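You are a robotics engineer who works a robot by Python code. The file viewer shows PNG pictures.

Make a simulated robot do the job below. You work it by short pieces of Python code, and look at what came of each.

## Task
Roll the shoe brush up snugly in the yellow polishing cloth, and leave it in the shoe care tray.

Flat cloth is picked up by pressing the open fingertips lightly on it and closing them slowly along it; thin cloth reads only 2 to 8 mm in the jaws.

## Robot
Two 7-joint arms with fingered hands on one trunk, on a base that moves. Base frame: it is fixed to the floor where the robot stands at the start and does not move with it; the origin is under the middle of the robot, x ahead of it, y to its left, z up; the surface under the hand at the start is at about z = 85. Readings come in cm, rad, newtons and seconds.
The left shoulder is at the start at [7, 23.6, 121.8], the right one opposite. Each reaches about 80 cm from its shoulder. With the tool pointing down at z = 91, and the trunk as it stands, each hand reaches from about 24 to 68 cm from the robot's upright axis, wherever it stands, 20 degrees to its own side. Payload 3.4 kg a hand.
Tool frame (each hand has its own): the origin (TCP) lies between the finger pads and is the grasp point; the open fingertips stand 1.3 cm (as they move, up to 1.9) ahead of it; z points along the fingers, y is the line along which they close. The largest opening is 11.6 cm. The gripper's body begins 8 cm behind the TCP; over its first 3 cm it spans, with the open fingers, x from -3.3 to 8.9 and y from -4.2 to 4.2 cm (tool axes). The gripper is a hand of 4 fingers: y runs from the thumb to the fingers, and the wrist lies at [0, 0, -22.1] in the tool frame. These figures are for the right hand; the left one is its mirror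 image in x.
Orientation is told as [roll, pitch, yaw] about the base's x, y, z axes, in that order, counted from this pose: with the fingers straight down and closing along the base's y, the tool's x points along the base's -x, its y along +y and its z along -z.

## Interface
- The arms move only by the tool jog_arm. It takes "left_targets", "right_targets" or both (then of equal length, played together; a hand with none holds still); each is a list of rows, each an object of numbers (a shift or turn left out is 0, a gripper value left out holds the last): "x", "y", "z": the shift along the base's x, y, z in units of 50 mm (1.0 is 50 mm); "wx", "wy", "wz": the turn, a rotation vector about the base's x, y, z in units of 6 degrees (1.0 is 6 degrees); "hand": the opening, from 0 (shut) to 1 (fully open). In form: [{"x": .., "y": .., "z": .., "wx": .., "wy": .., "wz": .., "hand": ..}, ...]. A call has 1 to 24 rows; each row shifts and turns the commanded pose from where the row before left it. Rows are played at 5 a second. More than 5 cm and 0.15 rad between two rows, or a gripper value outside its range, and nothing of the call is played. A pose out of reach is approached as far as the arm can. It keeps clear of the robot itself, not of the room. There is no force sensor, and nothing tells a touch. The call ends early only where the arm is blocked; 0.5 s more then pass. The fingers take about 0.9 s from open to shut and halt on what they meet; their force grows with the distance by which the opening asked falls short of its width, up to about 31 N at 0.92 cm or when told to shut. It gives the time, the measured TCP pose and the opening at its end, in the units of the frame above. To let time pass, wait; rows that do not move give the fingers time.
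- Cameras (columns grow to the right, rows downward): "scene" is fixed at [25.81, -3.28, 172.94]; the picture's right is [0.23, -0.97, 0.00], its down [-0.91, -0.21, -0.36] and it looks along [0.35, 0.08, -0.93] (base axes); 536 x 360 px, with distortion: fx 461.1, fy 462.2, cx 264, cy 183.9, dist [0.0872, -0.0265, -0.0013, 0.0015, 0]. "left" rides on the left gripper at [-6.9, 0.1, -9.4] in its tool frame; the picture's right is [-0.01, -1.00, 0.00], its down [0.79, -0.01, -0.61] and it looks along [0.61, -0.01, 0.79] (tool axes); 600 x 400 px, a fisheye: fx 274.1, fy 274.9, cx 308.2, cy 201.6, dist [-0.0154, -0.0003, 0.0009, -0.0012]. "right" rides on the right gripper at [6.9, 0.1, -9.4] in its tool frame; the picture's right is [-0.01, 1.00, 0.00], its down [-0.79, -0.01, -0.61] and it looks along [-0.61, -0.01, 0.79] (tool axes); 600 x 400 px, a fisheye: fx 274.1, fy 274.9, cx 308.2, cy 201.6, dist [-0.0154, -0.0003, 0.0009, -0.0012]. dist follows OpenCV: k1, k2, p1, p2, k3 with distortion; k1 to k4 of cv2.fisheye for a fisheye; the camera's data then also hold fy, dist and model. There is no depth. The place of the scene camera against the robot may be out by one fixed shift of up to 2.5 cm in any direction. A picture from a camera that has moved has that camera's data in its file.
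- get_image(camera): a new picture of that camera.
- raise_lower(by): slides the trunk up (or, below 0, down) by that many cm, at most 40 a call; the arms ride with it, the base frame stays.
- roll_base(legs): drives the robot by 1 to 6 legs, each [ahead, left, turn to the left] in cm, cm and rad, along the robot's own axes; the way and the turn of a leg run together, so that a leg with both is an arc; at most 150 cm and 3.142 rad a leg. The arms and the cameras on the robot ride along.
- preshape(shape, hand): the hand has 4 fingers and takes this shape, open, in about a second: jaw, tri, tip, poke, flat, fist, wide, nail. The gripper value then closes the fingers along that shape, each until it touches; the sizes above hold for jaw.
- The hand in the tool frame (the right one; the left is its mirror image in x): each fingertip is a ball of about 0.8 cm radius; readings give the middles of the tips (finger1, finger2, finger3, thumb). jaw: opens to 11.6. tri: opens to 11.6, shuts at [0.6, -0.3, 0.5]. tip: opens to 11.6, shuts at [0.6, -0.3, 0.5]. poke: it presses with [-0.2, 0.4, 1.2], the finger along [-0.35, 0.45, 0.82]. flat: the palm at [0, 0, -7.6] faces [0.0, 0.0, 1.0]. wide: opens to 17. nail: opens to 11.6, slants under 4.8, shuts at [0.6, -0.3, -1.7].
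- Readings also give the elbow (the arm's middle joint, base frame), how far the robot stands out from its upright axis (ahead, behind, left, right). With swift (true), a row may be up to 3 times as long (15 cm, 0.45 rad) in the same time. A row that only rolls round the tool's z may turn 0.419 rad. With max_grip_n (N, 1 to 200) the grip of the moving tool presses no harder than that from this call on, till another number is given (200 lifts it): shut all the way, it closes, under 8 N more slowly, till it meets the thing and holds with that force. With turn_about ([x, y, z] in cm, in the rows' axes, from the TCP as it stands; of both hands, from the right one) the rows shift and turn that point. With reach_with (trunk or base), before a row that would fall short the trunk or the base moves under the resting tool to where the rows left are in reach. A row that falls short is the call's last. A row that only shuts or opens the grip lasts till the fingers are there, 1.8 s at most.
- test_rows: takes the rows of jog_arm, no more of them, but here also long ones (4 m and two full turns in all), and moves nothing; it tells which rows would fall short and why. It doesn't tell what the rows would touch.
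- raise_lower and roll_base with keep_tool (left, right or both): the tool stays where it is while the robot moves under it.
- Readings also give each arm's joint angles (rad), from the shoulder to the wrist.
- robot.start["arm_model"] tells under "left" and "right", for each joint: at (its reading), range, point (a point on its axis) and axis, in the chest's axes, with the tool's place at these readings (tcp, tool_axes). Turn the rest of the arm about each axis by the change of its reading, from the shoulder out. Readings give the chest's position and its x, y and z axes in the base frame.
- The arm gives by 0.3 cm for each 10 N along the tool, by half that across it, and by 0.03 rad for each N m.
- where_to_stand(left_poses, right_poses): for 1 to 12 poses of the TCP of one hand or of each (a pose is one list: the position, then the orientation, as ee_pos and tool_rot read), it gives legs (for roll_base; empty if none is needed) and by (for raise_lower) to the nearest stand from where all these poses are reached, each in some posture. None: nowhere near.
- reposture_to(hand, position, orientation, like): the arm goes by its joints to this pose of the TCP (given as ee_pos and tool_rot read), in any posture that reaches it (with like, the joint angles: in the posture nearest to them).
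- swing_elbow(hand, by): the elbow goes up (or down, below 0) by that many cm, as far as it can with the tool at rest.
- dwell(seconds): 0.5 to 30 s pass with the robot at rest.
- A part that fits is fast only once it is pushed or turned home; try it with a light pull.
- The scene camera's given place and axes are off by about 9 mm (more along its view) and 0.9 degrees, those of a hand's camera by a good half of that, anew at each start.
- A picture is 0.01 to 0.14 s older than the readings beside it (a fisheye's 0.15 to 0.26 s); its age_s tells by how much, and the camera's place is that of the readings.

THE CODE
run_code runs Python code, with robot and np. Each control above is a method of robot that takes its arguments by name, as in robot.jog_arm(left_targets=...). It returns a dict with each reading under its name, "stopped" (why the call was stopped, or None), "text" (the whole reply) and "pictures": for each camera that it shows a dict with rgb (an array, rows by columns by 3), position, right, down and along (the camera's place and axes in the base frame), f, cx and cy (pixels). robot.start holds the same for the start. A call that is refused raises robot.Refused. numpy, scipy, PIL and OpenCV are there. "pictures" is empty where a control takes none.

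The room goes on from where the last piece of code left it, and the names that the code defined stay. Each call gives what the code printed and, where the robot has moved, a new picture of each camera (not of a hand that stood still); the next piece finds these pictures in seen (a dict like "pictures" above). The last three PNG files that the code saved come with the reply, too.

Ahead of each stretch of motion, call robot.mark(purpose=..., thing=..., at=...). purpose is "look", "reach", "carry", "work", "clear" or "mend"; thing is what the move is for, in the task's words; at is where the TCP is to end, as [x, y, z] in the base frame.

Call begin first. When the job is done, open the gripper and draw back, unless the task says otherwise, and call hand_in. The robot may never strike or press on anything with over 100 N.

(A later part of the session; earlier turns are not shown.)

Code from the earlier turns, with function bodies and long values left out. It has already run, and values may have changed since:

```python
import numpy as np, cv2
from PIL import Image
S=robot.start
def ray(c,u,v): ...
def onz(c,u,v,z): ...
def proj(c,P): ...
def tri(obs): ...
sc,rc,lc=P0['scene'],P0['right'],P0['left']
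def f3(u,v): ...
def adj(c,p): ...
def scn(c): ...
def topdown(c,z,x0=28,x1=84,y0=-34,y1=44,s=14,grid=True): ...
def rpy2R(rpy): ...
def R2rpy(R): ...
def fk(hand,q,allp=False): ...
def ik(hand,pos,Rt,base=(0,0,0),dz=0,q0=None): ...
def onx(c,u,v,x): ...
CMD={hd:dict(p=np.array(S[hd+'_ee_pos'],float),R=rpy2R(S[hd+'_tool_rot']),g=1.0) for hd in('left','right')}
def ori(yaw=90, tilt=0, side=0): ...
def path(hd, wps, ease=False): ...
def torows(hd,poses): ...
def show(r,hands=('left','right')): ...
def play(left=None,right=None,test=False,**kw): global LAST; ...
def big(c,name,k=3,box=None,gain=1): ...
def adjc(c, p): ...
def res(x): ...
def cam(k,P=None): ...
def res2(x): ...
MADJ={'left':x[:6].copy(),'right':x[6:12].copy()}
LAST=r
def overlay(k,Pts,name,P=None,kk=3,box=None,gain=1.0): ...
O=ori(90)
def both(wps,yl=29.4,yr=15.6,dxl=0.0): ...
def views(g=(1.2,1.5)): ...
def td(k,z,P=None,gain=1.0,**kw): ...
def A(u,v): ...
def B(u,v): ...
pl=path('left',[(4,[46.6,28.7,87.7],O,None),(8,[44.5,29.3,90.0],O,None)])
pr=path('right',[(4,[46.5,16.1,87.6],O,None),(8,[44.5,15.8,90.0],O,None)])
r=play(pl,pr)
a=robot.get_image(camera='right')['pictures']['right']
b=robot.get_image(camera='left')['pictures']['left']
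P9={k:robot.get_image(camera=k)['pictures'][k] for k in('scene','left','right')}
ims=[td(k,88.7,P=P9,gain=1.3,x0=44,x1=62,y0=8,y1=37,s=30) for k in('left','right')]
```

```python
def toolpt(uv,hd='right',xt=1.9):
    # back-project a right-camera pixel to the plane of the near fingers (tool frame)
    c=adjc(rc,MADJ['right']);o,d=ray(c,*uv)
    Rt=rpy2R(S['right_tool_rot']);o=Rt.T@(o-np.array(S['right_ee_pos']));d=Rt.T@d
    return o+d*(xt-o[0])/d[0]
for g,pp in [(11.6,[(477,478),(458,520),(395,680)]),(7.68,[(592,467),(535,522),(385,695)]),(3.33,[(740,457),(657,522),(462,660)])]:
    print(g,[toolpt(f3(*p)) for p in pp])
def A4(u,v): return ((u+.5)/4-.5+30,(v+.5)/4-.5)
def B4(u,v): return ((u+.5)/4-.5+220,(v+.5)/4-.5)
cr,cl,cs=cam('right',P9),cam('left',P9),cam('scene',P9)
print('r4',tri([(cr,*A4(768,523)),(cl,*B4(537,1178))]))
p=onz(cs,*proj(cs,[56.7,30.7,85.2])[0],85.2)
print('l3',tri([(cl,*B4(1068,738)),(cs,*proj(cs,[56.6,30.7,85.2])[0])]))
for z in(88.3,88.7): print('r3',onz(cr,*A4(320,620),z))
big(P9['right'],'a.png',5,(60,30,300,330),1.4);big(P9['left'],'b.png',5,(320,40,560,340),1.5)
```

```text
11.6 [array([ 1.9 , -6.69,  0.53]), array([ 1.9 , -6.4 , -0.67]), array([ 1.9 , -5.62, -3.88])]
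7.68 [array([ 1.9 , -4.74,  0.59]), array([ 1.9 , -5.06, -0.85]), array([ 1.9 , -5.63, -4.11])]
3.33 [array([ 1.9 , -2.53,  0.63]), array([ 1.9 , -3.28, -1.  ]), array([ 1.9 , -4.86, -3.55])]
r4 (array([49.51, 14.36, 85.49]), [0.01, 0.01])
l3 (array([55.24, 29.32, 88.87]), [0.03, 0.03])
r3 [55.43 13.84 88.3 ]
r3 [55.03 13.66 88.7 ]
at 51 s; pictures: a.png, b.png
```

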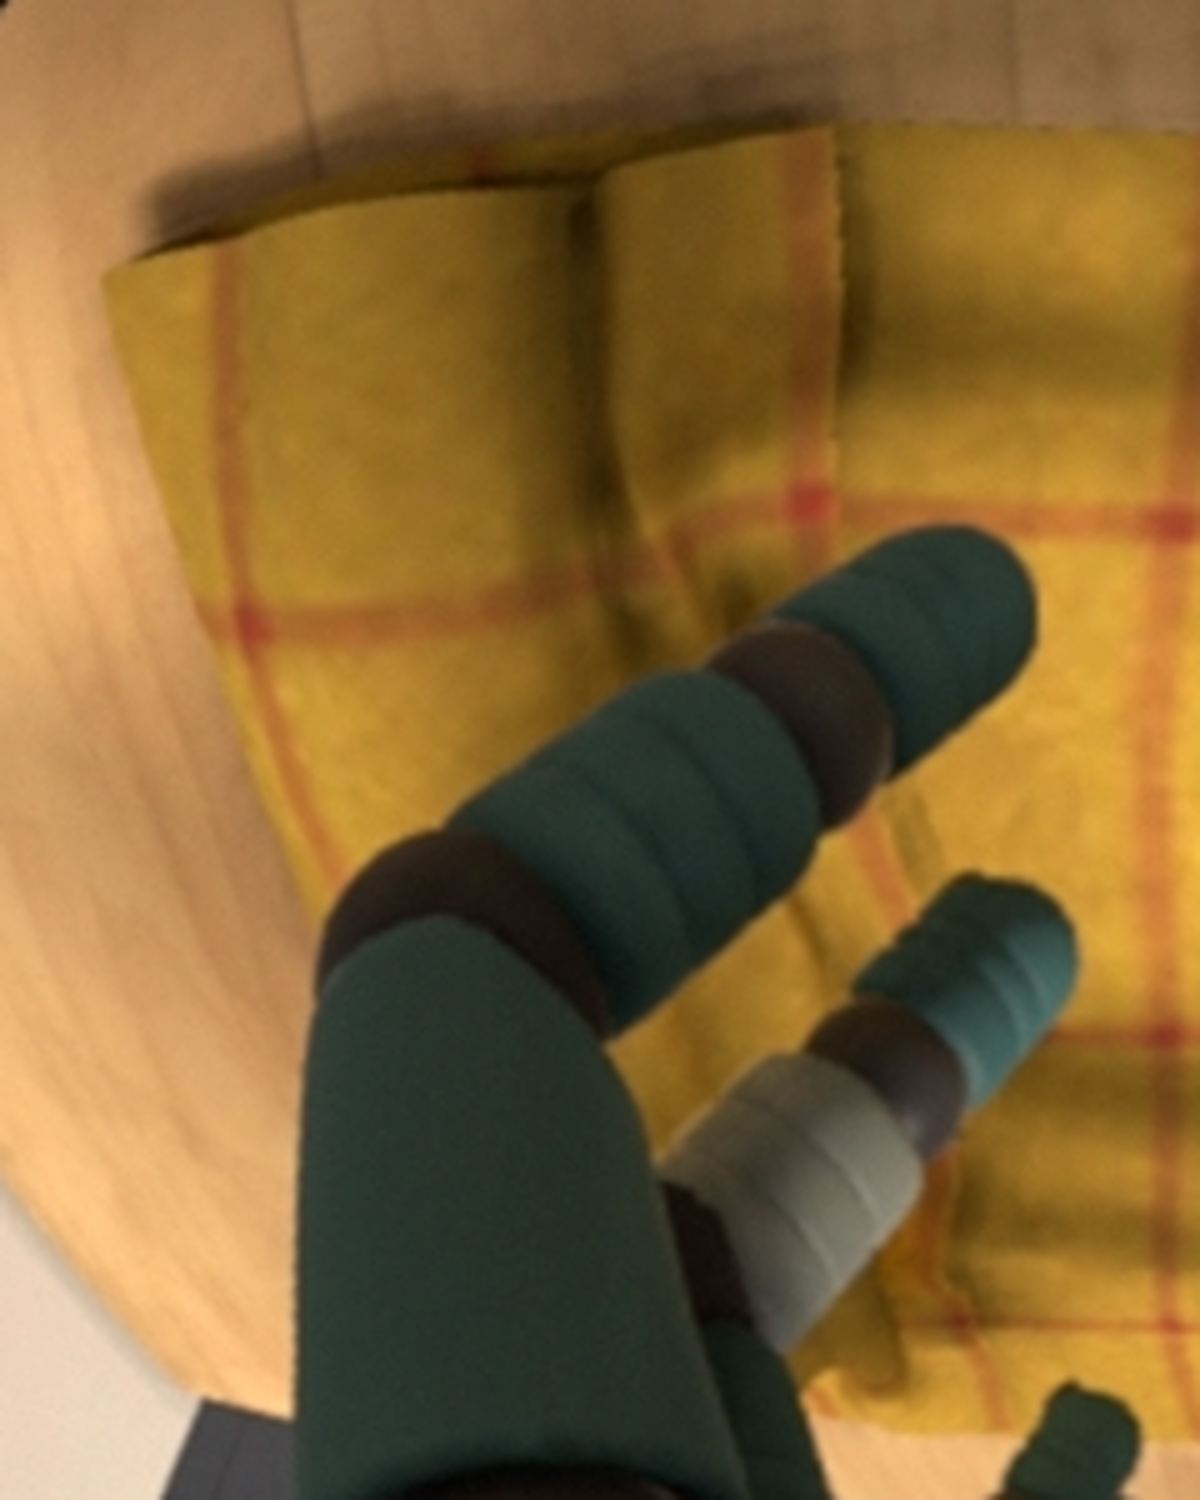

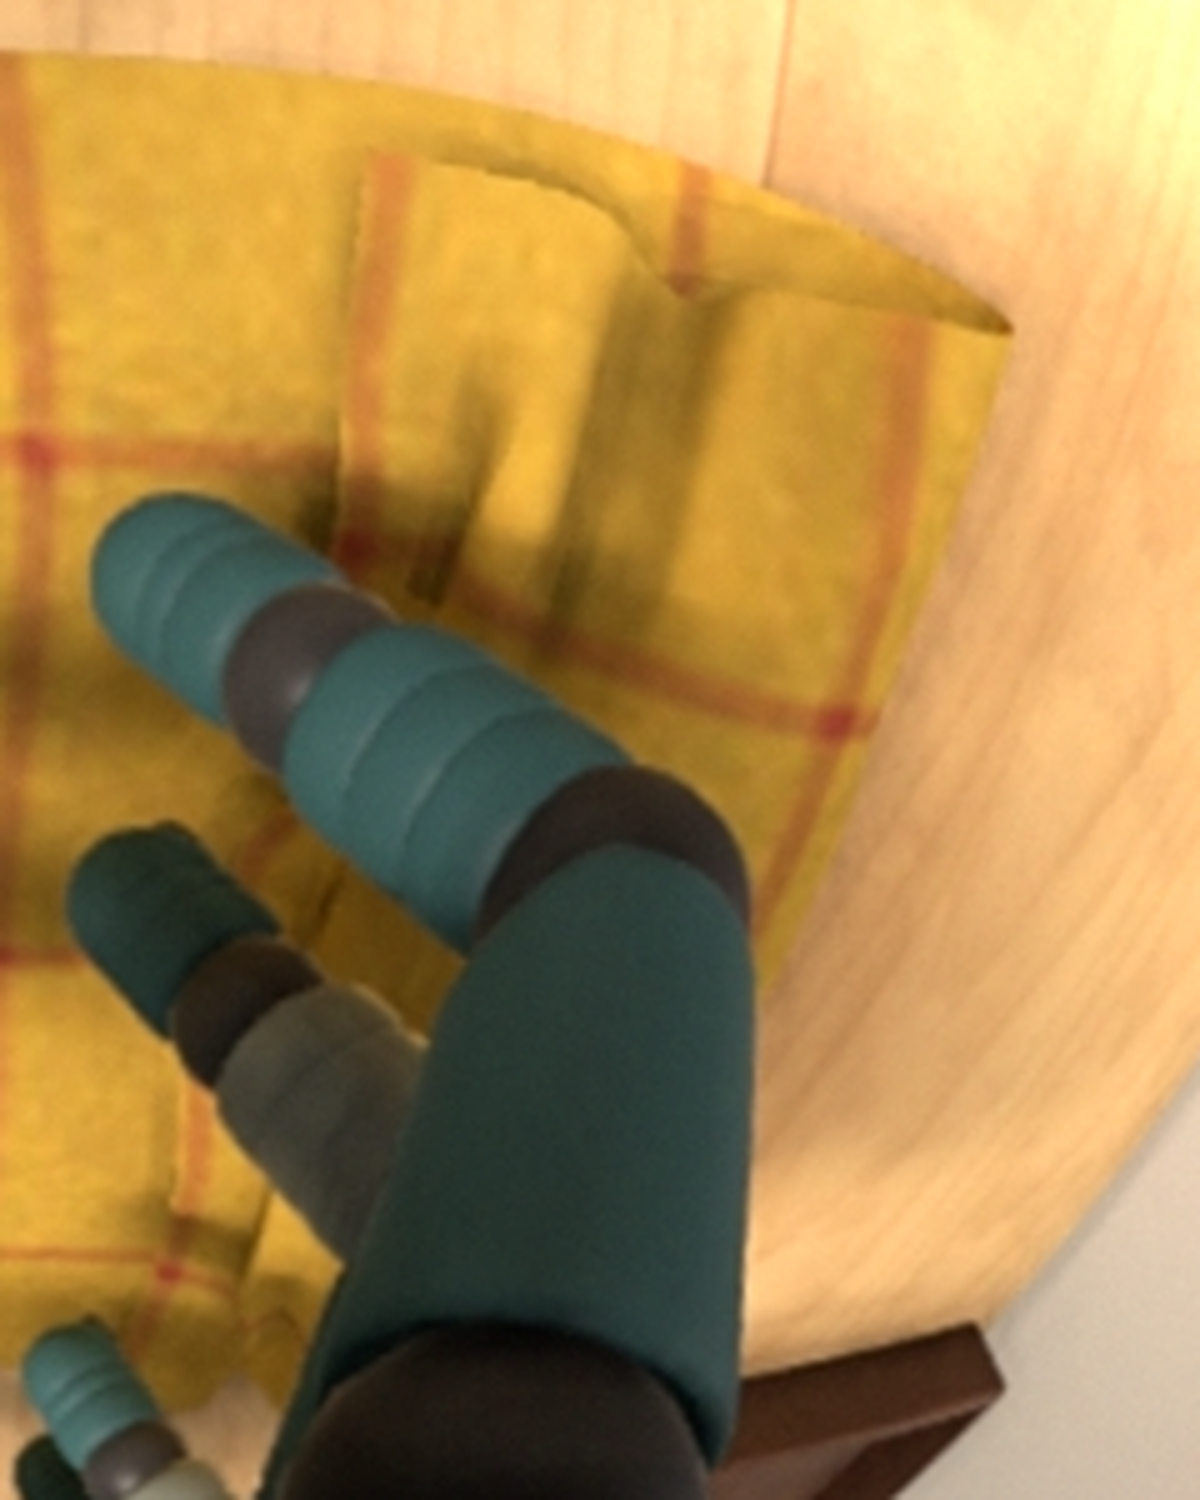

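```python
def two(near,far):
    n=np.array(near,float);f=np.array(far,float);d=f-n;th=np.arctan2(d[1],d[0]);M=(n+f)/2
    tcp=M-0.5*np.array([np.sin(th),-np.cos(th)])
    return (tcp[0],tcp[1]),ori(90,np.degrees(th)),(np.linalg.norm(d)-1.6)/11.6
keys=[(3,(40.6,87.6),(48.6,88.0)),(6,(40.5,85.8),(48.9,86.6)),(10,(40.2,85.8),(50.55,86.6)),(16,(39.8,85.8),(52.05,87.9)),(17,(39.8,85.8),(52.05,87.9))]
w=[(t,*two(n,f)) for t,n,f in keys]
print([(t,np.round(p,2),round(g,2)) for t,p,R,g in w])
pl,pr=both(w,yl=28.6,yr=16.0)
play(pl,pr,test=True)
robot.mark(purpose='work',thing='shoe brush in the yellow polishing cloth',at=[45.9,16,87.3])
r=play(pl,pr);show(r)
def pics(): return {k:robot.get_image(camera=k)['pictures'][k] for k in('scene','left','right')}
P10=pics()
big(P10['right'],'a.png',3.5,(60,0,520,380),1.3);big(P10['left'],'b.png',3.5,(90,0,550,380),1.4)
Image.fromarray(td('scene',85.2,P=P10,gain=1.4,x0=31,x1=64,y0=8,y1=40,s=28)).save('c.png')
```

```text
[(3, array([44.58, 88.3 ]), np.float64(0.55)), (6, array([44.65, 86.7 ]), np.float64(0.59)), (10, array([45.34, 86.7 ]), np.float64(0.76)), (16, array([45.84, 87.34]), np.float64(0.93)), (17, array([45.84, 87.34]), np.float64(0.93))]
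every row is in reach
left fingertips at the last pose, as now bent (base frame): [[43.6, 30.5, 86.3], [43.5, 26.7, 86.3], [48.4, 26.7, 87.1], [48.4, 30.4, 87.2]]
right fingertips at the last pose, as now bent (base frame): [[43.6, 14.1, 86.4], [43.7, 17.9, 86.4], [48.4, 17.9, 87.2], [48.4, 14.1, 87.3]]
t 55.1 stopped None
left pos [45.98, 28.74, 87.21] err [ 0.14  0.14 -0.13] rot [-0.16, -0.005, 1.574] gap 10.98 
   tips [[-1.88, 6.3, 0.47], [1.85, 6.4, 0.54], [1.89, -6.34, 0.46], [-1.88, -6.18, 0.49]] q [1.187, 0.742, -1.62, 2.135, -2.136, 1.429, 1.323]
right pos [45.91, 16.04, 87.18] err [ 0.07  0.04 -0.16] rot [-0.162, -0.006, 1.57] gap 10.74 
   tips [[1.87, 6.18, 0.57], [-1.94, 6.15, 0.52], [-1.9, -6.3, 0.42], [1.82, -6.18, 0.46]] q [1.342, 0.398, -1.777, 1.99, -2.053, 1.424, 1.791]
at 55 s; pictures: scene, right, left, a.png, b.png, c.png
```

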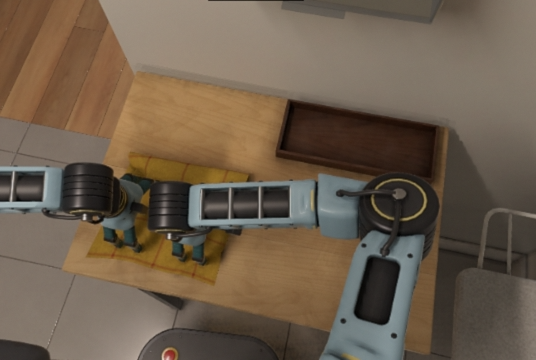

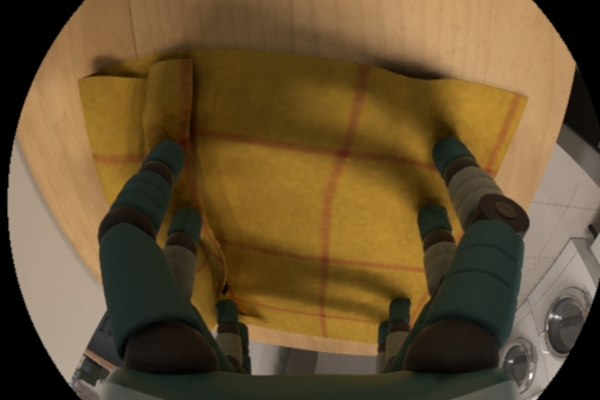

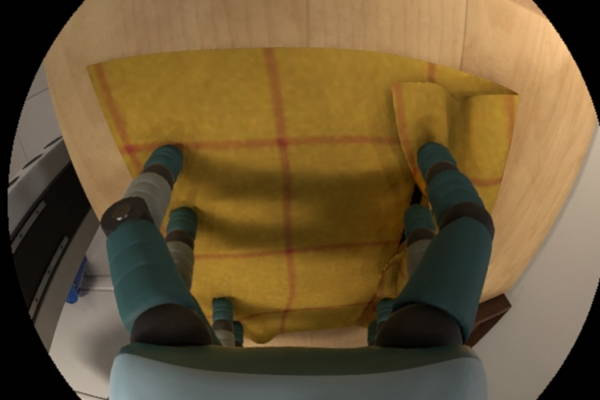

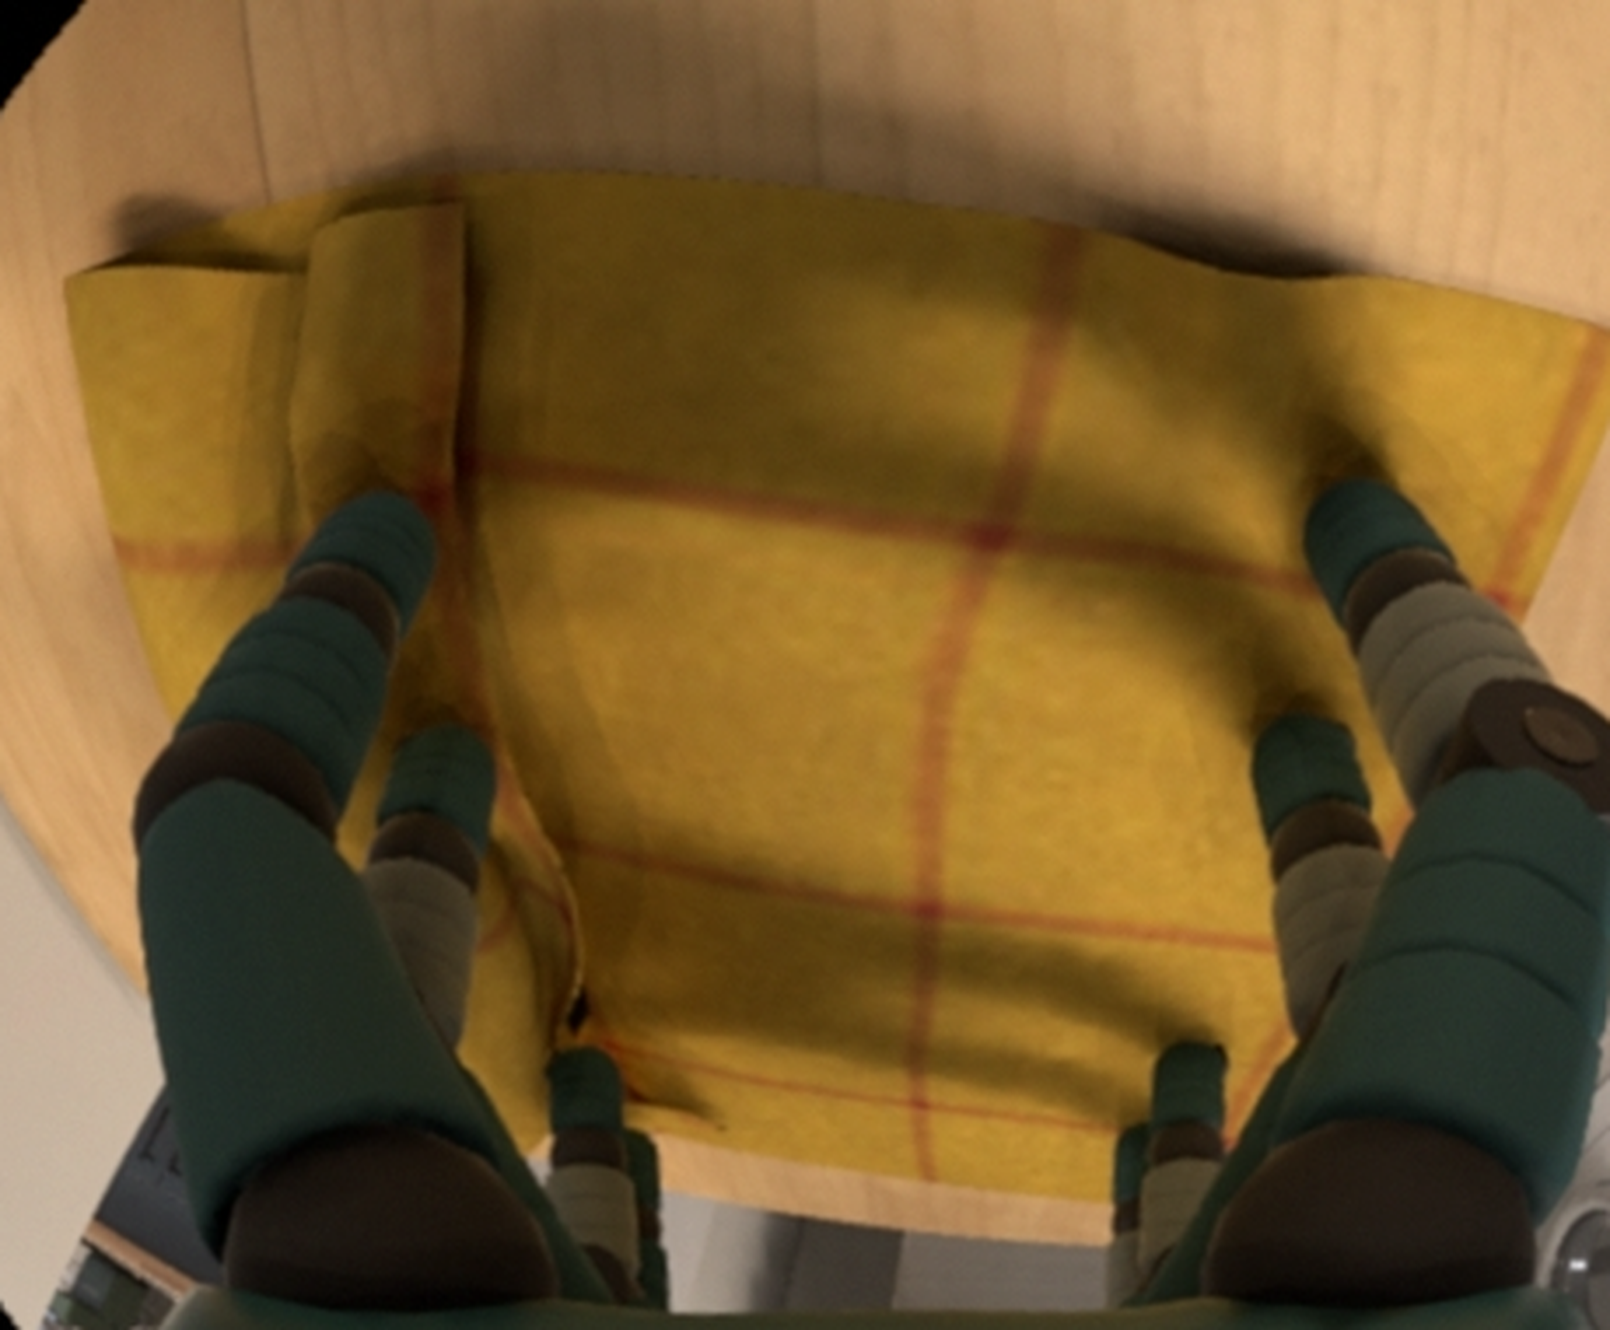

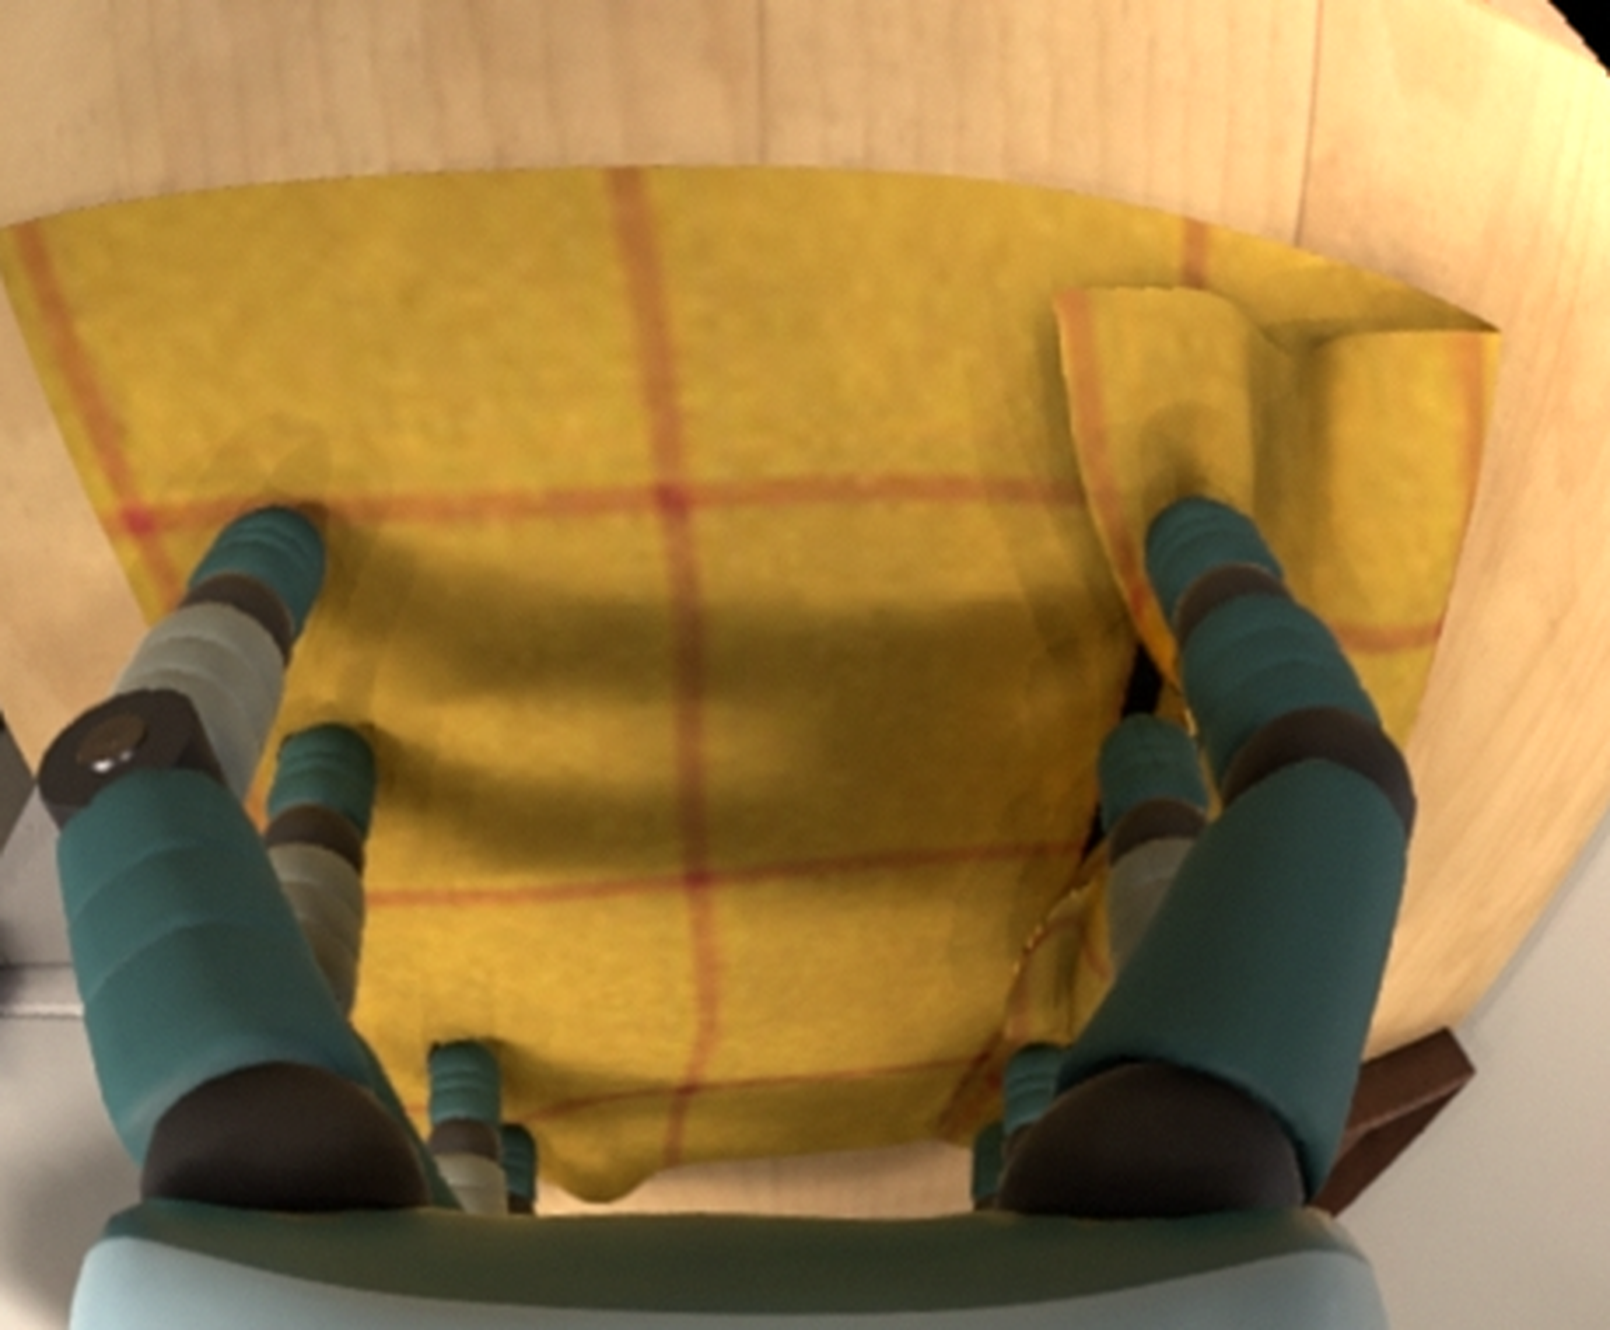

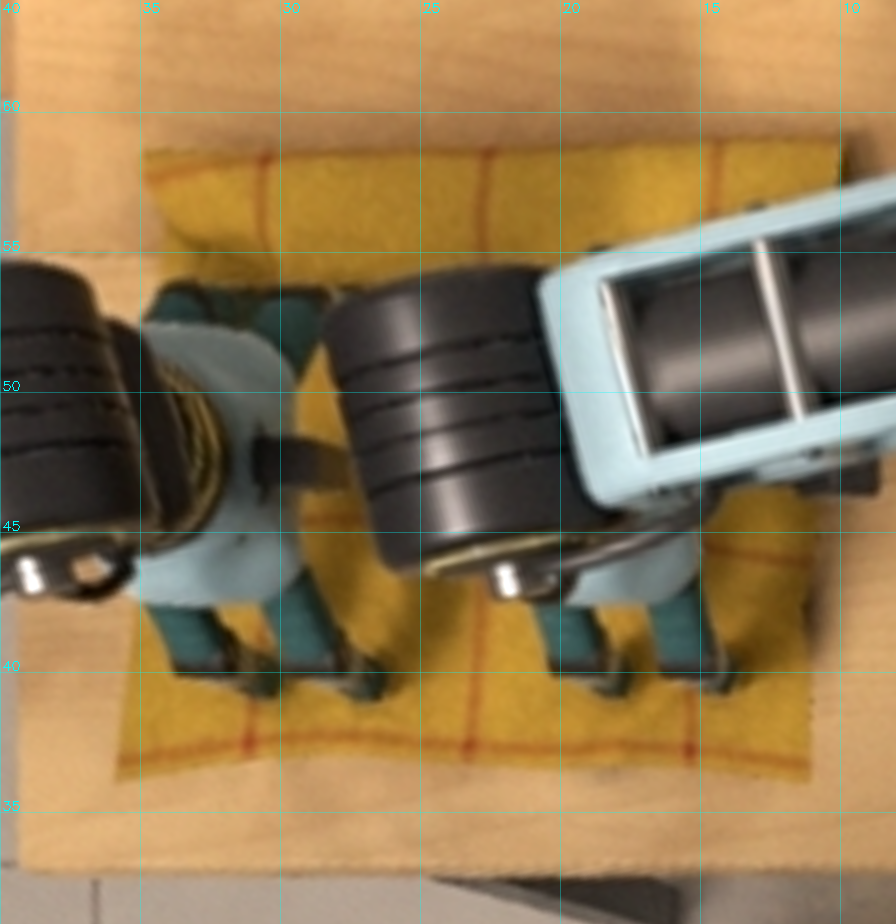

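```python
robot.mark(purpose='reach',thing='near edge of the yellow polishing cloth',at=[40.3,16.4,86.2])
R1=CMD['right']['R']
pl=path('left',[(2,[45.0,28.7,88.0],ori(90,8),None),(8,[40.6,30.2,87.6],O,0.40)])
pr=path('right',[(2,[45.0,16.0,88.0],ori(90,8),None),(8,[40.4,16.4,87.6],O,0.40)])
r=play(pl,pr);show(r)
P11=pics()
ims=[td(k,85.1,P=P11,gain=1.3,x0=32,x1=60,y0=8,y1=37,s=30) for k in('left','right')]
Image.fromarray(np.hstack(ims)).save('c.png')
Image.fromarray(td('scene',85.1,P=P11,gain=1.4,x0=31,x1=64,y0=8,y1=40,s=28)).save('a.png')
```

```text
t 57.7 stopped None
left pos [40.65, 30.16, 87.39] err [ 0.05 -0.04 -0.21] rot [-0.003, -0.002, 1.573] gap 4.41 
   tips [[-1.94, 3.06, 0.43], [1.89, 2.94, 0.36], [1.89, -3.01, 0.41], [-1.88, -2.92, 0.36]] q [1.19, 0.834, -1.625, 2.234, -1.988, 1.468, 1.312]
right pos [40.58, 16.38, 87.46] err [ 0.18 -0.02 -0.14] rot [-0.004, 0.0, 1.57] gap 3.97 
   tips [[1.86, 2.48, 0.44], [-1.9, 2.54, 0.4], [-1.88, -2.51, 0.31], [1.84, -2.68, 0.39]] q [1.323, 0.384, -1.758, 2.044, -1.911, 1.431, 1.824]
at 58 s; pictures: scene, right, left, c.png, a.png
```

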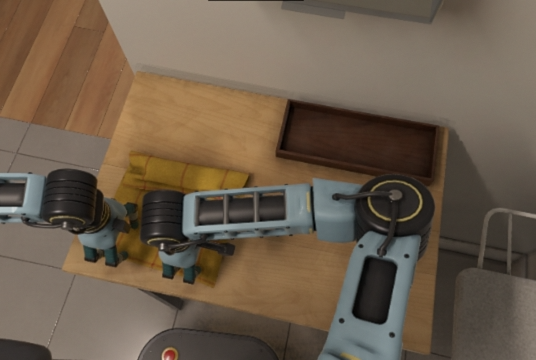

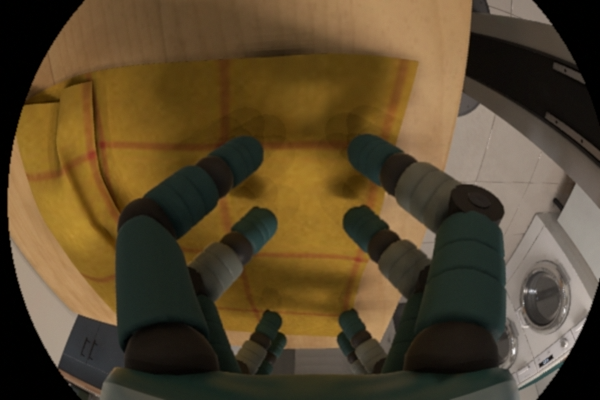

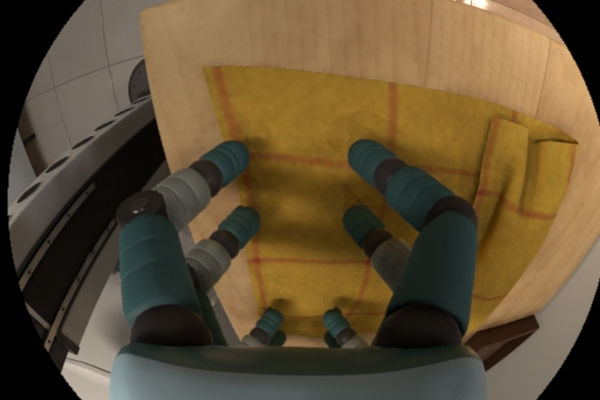

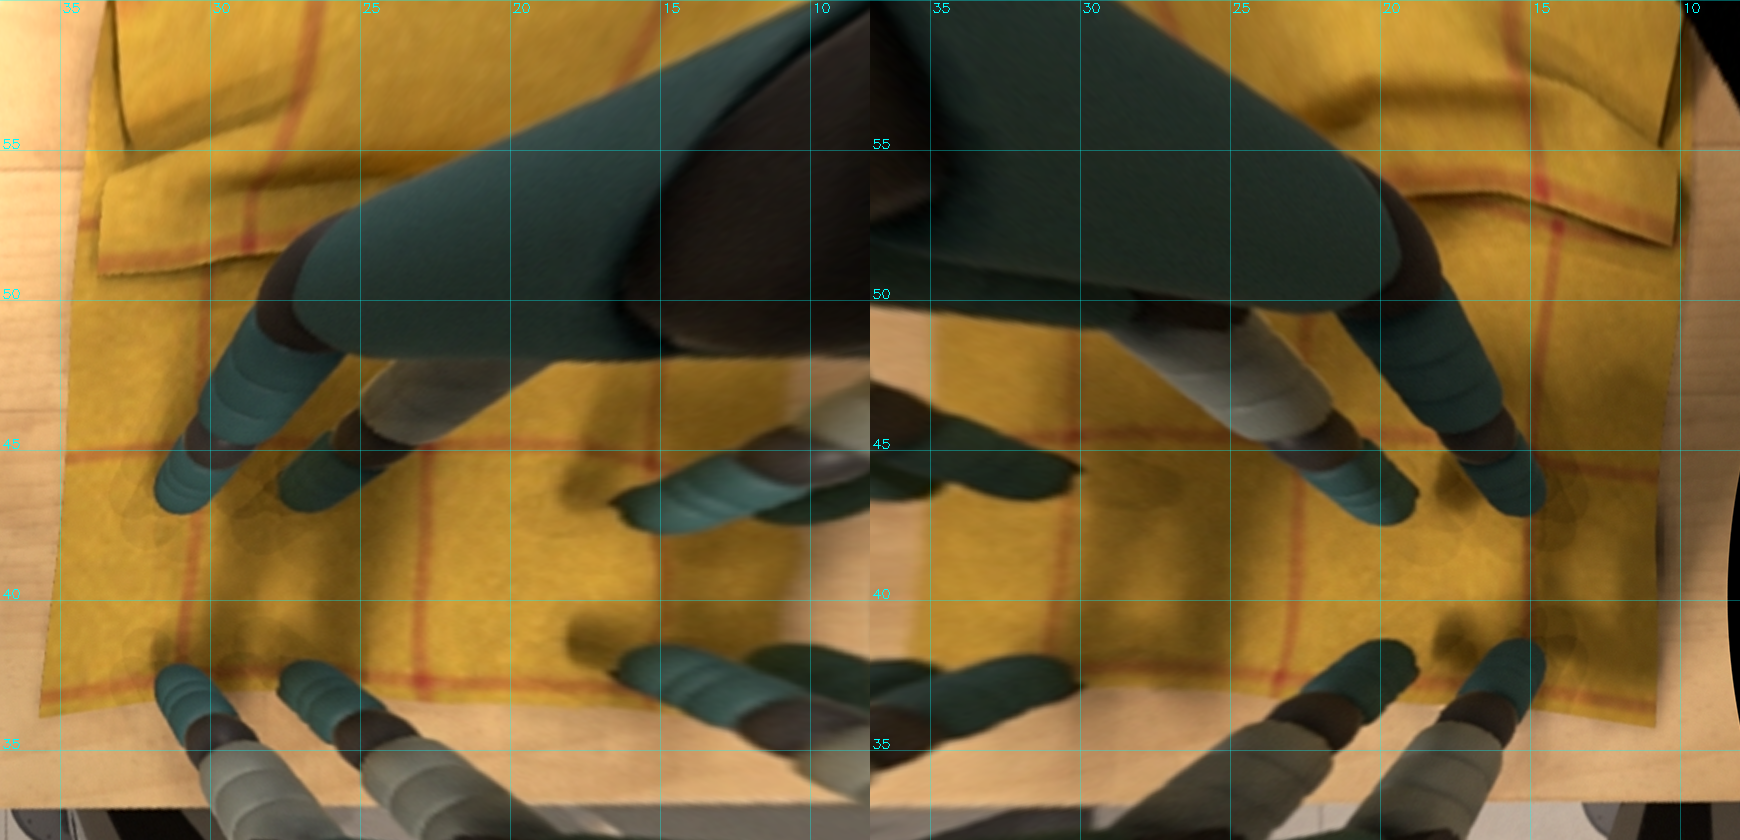

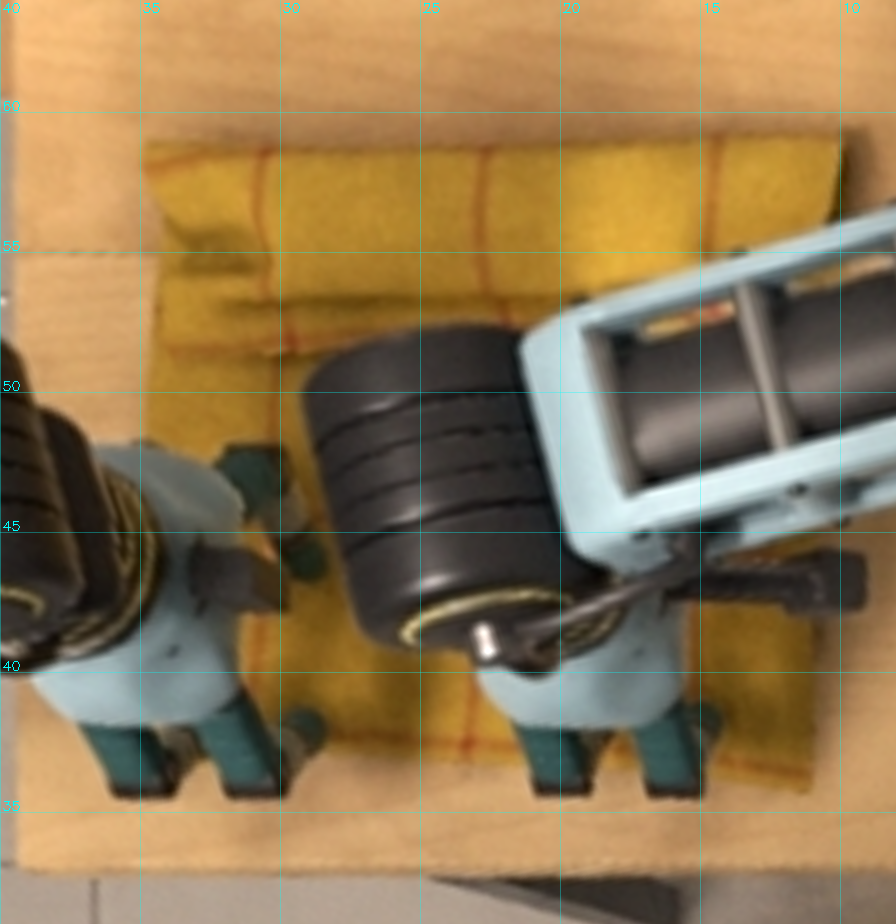

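```python
pl=path('left',[(2,[40.55,30.2,87.1],O,0.425),(5,[40.5,30.2,86.25],O,None)])
pr=path('right',[(2,[40.05,16.4,87.1],O,0.43),(5,[39.95,16.4,86.2],O,None)])
r=play(pl,pr);show(r)
```

```text
t 59.3 stopped None
left pos [40.37, 30.12, 86.3] err [-0.13 -0.08  0.05] rot [-0.005, -0.002, 1.573] gap 5.03 
   tips [[-1.86, 3.31, 0.34], [1.86, 3.3, 0.38], [1.92, -3.35, 0.54], [-1.81, -3.26, 0.46]] q [1.169, 0.827, -1.642, 2.215, -2.019, 1.449, 1.309]
right pos [40.06, 16.31, 86.41] err [ 0.11 -0.09  0.21] rot [-0.004, 0.0, 1.57] gap 4.98 
   tips [[1.87, 3.13, 0.36], [-1.87, 3.28, 0.35], [-1.88, -3.4, 0.51], [1.94, -3.26, 0.43]] q [1.302, 0.377, -1.777, 2.035, -1.939, 1.417, 1.833]
at 59 s; pictures: scene, right, left
```

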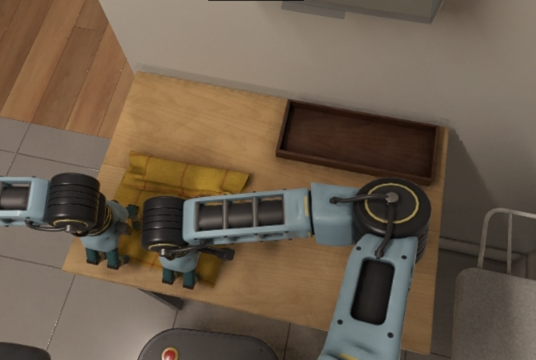

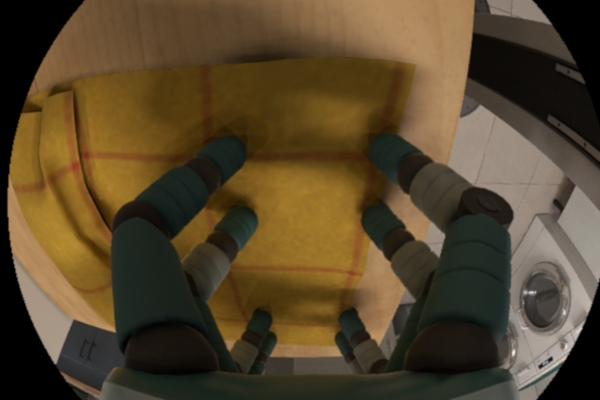

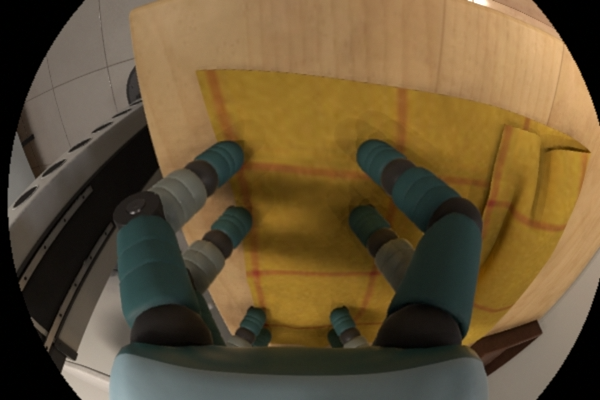

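```python
robot.mark(purpose='work',thing='yellow polishing cloth',at=[59.5,15.6,90])
pl=path('left',[(1,[40.7,30.2,86.27],None,None),(8,[42.1,30.2,86.3],None,0.16),(12,None,None,0.0),(14,None,None,None)])
pr=path('right',[(1,[40.15,16.4,86.25],None,None),(8,[41.55,16.4,86.3],None,0.16),(12,None,None,0.0),(14,None,None,None)])
r=play(pl,pr,max_grip_n=12);show(r)
_=views()
```

```text
t 63.5 stopped None
left pos [42.09, 30.14, 86.25] err [-0.01 -0.06 -0.05] rot [-0.005, -0.002, 1.573] gap 0.86 
   tips [[-1.95, 0.57, 0.24], [1.86, 0.72, 0.35], [1.83, -0.83, 0.29], [-1.87, -0.91, 0.31]] q [1.176, 0.805, -1.628, 2.157, -1.998, 1.445, 1.271]
right pos [41.68, 16.42, 86.22] err [ 0.13  0.02 -0.08] rot [-0.006, 0.0, 1.57] gap 0.87 
   tips [[1.93, 0.7, 0.24], [-1.98, 0.76, 0.2], [-1.94, -0.73, 0.16], [1.82, -0.91, 0.28]] q [1.309, 0.384, -1.768, 1.993, -1.925, 1.408, 1.784]
at 65 s; pictures: scene, right, left, a.png, b.png
```

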